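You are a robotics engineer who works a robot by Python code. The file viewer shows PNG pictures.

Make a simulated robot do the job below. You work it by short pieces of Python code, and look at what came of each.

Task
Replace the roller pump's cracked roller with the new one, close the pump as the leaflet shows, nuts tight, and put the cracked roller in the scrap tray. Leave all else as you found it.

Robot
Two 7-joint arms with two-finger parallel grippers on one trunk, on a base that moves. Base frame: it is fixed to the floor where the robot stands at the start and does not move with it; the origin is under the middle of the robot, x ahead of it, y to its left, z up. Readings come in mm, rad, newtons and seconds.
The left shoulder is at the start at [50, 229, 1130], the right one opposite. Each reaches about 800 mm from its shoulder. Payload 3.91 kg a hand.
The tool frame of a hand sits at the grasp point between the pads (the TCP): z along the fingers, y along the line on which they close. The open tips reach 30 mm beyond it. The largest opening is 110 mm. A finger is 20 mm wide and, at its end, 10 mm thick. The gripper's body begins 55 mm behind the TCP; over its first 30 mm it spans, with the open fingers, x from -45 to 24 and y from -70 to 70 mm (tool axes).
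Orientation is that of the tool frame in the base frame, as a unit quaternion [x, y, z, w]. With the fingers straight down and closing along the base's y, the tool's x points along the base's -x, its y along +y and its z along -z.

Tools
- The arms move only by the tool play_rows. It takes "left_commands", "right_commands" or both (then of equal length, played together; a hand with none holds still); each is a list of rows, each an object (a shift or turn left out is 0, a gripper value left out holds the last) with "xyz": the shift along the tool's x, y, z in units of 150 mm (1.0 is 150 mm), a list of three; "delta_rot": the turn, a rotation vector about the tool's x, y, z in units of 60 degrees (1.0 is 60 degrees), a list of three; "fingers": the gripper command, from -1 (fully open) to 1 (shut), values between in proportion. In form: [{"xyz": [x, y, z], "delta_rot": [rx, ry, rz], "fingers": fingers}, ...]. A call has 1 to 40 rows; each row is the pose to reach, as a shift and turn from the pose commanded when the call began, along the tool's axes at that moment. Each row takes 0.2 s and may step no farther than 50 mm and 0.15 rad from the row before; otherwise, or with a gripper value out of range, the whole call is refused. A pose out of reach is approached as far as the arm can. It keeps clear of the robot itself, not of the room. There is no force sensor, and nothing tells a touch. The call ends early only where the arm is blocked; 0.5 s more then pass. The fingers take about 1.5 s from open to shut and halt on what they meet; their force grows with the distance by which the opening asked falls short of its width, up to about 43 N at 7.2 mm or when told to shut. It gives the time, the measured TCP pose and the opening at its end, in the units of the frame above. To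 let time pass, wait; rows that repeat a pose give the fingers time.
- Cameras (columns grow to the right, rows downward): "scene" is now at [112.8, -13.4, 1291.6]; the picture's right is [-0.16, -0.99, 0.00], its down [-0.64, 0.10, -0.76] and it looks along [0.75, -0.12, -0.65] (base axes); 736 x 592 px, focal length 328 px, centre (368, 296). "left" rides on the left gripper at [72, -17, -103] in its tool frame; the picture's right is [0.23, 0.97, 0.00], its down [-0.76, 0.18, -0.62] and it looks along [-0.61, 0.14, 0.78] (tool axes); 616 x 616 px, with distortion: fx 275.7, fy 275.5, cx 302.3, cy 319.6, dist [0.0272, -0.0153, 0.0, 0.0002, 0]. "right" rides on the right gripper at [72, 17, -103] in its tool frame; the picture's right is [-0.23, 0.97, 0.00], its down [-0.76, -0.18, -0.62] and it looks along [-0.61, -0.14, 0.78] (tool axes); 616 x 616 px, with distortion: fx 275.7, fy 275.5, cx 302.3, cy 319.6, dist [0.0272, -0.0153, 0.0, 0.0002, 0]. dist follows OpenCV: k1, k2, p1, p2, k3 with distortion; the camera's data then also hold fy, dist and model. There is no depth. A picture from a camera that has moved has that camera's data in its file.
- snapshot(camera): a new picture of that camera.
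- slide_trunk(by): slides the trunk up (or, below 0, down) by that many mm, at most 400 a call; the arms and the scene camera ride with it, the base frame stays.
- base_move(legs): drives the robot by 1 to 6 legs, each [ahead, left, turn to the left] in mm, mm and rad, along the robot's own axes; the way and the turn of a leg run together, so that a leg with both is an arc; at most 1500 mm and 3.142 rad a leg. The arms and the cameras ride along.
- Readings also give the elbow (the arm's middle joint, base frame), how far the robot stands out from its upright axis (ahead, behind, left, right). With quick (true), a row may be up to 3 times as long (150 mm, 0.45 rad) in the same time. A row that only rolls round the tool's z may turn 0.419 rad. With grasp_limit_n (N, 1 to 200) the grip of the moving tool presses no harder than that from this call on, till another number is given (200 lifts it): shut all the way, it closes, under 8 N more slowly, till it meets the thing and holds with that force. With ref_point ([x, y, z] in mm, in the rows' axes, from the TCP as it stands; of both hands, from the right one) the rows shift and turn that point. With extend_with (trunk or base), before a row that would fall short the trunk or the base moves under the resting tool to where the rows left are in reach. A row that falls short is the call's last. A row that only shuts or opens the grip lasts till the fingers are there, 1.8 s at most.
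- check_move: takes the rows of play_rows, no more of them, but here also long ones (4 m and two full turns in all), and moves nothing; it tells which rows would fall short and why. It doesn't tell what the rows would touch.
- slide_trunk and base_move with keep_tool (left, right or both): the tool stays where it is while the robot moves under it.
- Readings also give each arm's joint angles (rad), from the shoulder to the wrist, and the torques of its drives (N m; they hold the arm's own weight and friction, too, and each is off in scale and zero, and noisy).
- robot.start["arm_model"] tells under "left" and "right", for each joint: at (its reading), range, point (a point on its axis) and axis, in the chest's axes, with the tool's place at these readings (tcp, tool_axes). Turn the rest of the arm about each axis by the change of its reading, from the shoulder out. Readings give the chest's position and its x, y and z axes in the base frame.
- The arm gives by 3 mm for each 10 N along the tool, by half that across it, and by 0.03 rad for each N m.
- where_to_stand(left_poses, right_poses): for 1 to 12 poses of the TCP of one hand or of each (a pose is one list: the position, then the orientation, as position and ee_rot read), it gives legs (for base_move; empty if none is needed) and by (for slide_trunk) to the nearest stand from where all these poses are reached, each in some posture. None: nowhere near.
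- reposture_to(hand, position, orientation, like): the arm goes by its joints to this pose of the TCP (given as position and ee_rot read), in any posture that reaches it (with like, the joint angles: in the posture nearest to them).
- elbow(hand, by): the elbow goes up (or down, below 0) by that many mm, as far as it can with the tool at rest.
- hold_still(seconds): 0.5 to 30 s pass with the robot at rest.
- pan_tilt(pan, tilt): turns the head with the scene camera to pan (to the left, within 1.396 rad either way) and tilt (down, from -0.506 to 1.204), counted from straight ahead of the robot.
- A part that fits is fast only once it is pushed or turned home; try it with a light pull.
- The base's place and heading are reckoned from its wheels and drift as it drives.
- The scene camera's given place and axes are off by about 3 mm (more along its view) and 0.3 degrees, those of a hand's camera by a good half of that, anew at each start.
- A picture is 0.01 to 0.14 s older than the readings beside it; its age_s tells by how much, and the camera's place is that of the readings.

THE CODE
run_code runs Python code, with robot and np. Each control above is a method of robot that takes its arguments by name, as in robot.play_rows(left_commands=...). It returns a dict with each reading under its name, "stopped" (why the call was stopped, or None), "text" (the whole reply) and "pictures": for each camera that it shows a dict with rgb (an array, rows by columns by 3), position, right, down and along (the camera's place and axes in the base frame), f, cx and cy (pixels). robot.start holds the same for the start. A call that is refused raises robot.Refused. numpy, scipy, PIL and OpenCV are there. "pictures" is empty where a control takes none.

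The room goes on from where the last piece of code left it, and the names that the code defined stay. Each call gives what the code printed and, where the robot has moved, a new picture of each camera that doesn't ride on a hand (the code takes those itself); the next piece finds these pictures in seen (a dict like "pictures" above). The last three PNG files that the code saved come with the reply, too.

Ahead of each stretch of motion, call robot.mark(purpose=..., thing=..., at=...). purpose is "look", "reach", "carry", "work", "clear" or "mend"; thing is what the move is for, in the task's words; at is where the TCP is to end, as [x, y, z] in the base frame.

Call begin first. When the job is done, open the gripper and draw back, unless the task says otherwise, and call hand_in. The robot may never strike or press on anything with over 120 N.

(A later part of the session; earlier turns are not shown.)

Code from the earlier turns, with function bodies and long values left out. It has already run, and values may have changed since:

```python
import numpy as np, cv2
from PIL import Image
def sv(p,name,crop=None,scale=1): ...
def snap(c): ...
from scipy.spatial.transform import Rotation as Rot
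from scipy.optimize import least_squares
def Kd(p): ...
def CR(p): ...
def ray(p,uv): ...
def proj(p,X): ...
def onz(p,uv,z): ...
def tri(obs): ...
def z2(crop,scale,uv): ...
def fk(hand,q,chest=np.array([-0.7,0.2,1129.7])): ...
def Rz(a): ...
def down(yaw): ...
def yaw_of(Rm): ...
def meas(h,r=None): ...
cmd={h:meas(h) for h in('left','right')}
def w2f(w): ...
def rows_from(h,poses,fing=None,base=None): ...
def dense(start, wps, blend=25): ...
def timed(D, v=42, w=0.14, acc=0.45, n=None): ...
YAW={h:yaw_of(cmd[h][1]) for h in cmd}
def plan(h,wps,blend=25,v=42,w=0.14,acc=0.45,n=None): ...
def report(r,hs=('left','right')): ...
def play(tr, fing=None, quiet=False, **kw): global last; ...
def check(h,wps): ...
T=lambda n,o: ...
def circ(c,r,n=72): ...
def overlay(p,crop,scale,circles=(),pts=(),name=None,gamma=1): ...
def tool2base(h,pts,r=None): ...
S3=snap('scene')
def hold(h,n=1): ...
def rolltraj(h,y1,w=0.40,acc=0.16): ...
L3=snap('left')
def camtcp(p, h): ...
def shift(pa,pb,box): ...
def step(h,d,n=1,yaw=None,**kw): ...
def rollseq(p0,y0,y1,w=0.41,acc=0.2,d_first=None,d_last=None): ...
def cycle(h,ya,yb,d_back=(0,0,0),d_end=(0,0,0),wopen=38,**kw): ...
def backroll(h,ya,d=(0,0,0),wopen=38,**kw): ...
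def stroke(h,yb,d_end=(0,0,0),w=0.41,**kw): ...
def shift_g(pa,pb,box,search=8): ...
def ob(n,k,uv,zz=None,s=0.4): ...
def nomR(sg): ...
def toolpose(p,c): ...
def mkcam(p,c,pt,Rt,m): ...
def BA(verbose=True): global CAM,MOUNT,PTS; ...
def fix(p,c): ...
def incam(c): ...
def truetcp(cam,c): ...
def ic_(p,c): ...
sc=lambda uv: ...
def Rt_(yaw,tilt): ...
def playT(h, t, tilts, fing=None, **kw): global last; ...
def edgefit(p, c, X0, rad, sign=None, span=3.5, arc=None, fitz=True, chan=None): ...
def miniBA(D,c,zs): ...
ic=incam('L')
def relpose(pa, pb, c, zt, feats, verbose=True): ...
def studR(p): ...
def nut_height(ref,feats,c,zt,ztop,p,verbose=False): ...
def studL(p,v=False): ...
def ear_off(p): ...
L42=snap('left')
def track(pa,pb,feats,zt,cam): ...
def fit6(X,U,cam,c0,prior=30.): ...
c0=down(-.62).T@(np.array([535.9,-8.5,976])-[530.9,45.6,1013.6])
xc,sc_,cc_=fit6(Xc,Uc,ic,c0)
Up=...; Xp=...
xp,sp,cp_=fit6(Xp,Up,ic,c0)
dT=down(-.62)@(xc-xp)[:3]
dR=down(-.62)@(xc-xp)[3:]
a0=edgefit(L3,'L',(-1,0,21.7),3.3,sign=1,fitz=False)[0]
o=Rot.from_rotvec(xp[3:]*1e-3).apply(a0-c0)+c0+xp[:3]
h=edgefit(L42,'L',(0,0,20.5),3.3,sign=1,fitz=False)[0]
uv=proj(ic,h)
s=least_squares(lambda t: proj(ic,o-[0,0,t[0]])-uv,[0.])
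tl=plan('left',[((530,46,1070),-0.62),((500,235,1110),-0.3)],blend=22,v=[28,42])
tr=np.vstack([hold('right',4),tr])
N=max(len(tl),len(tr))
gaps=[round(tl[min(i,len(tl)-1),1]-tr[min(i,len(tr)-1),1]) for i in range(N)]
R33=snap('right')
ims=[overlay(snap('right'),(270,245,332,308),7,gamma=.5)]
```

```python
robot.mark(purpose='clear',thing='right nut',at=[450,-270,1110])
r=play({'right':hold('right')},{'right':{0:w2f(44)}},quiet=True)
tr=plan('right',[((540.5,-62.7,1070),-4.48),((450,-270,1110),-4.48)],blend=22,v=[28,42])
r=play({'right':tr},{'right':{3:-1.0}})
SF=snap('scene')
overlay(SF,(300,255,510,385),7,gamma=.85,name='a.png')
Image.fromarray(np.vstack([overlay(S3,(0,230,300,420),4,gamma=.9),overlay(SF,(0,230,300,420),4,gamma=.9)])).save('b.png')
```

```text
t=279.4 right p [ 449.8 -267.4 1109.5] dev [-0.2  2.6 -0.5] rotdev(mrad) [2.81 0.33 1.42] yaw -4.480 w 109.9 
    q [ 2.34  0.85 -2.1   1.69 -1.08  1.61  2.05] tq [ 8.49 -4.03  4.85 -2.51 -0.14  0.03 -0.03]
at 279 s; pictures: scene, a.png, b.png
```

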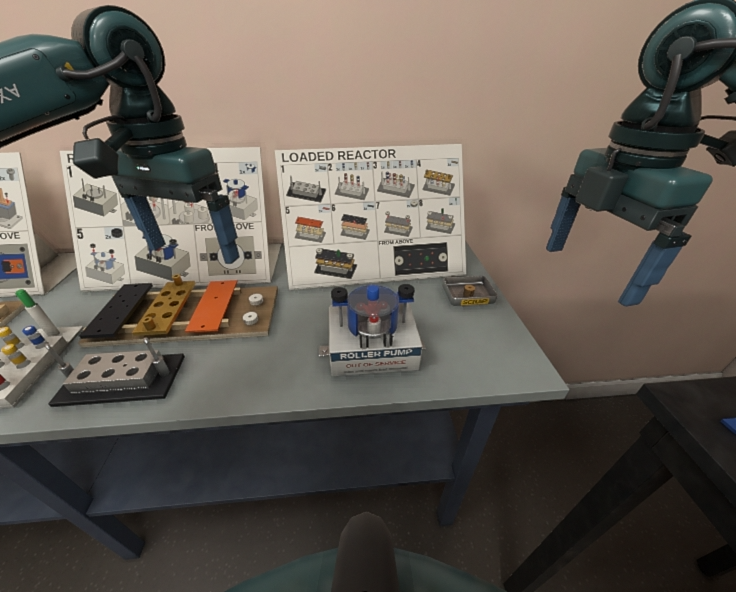

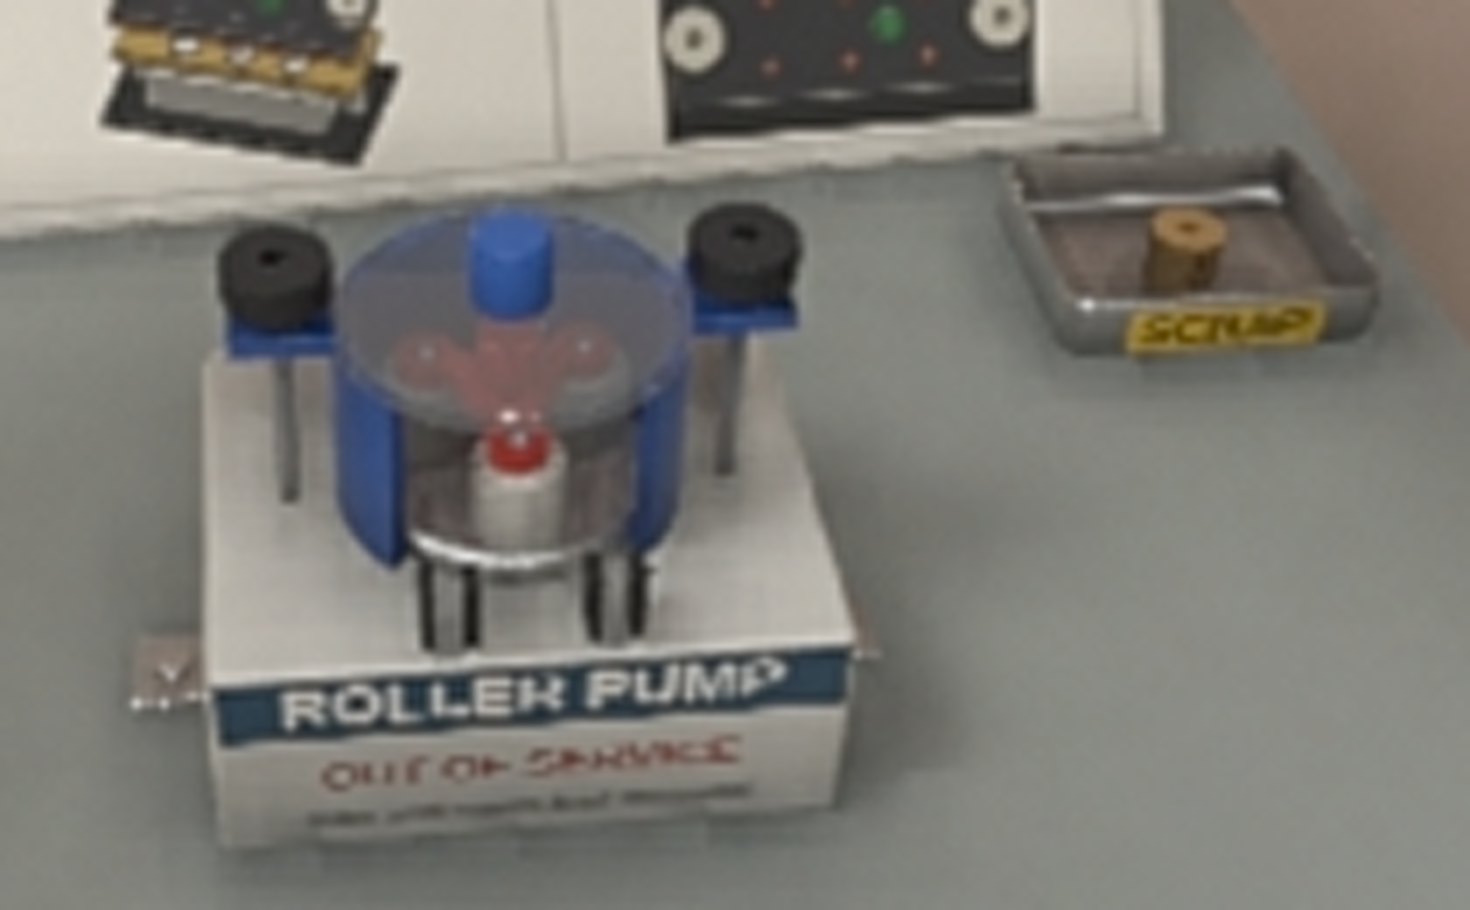

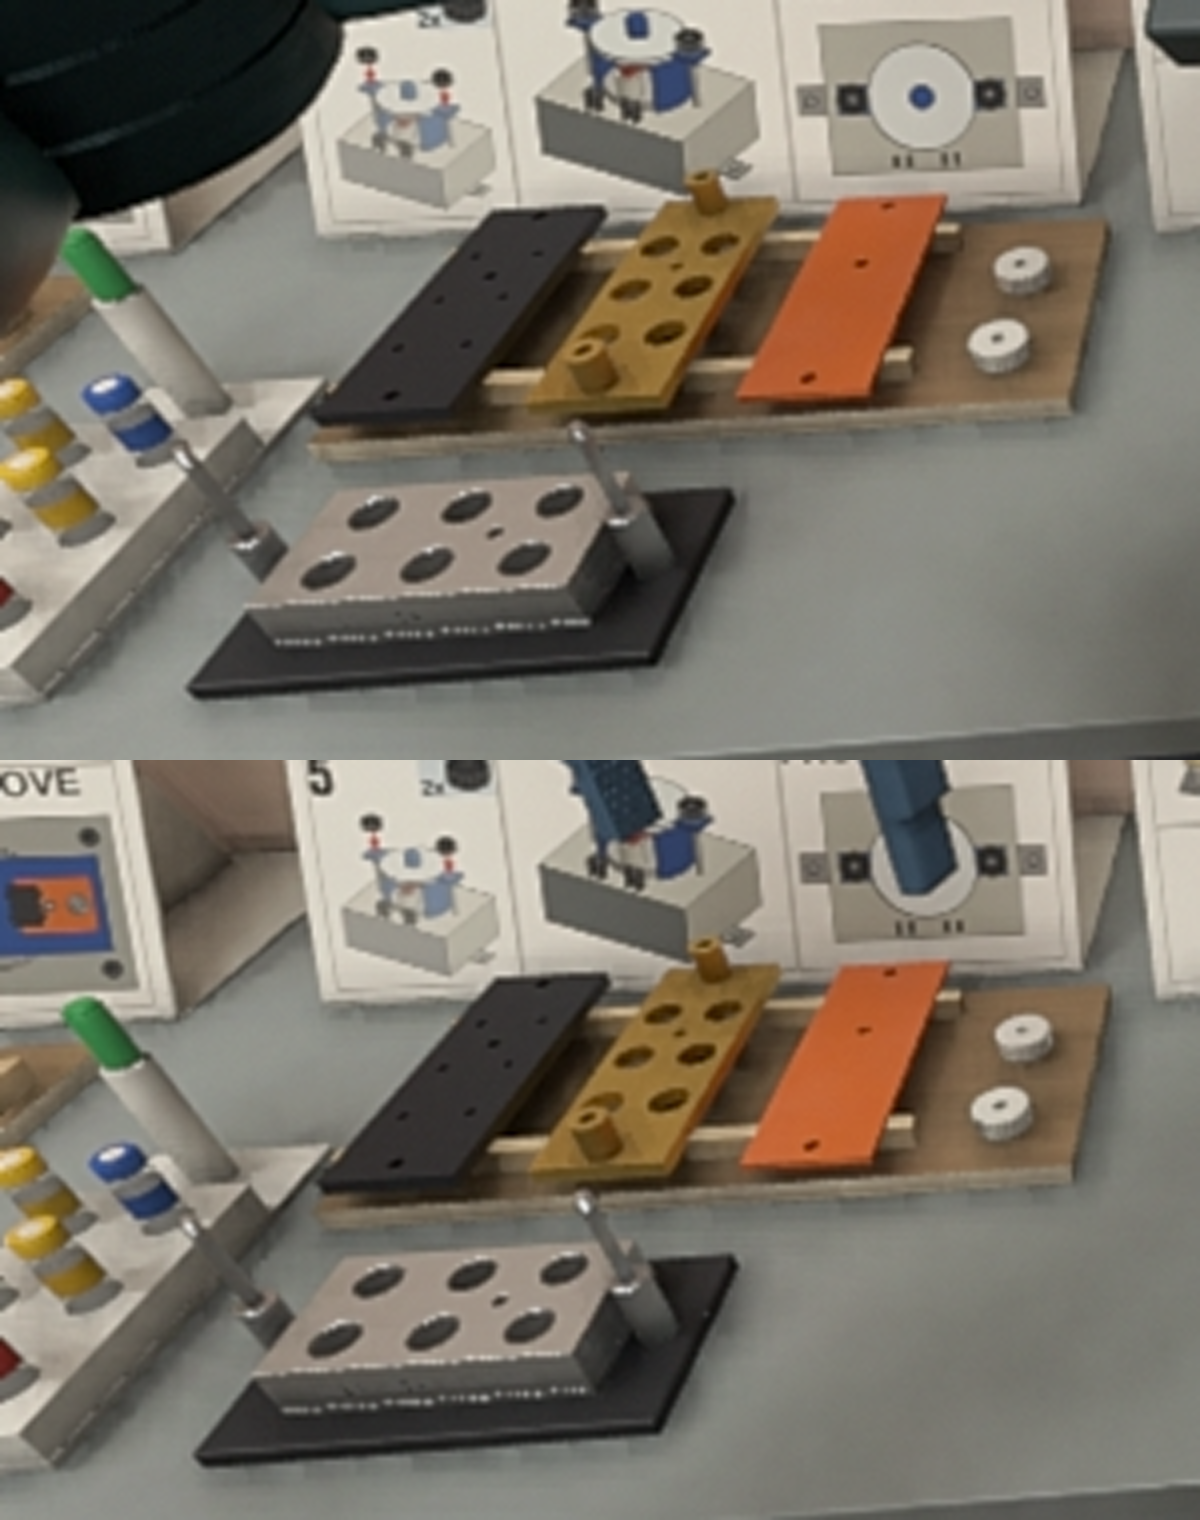

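Request:
hand_in()

```text
Handed in.
```

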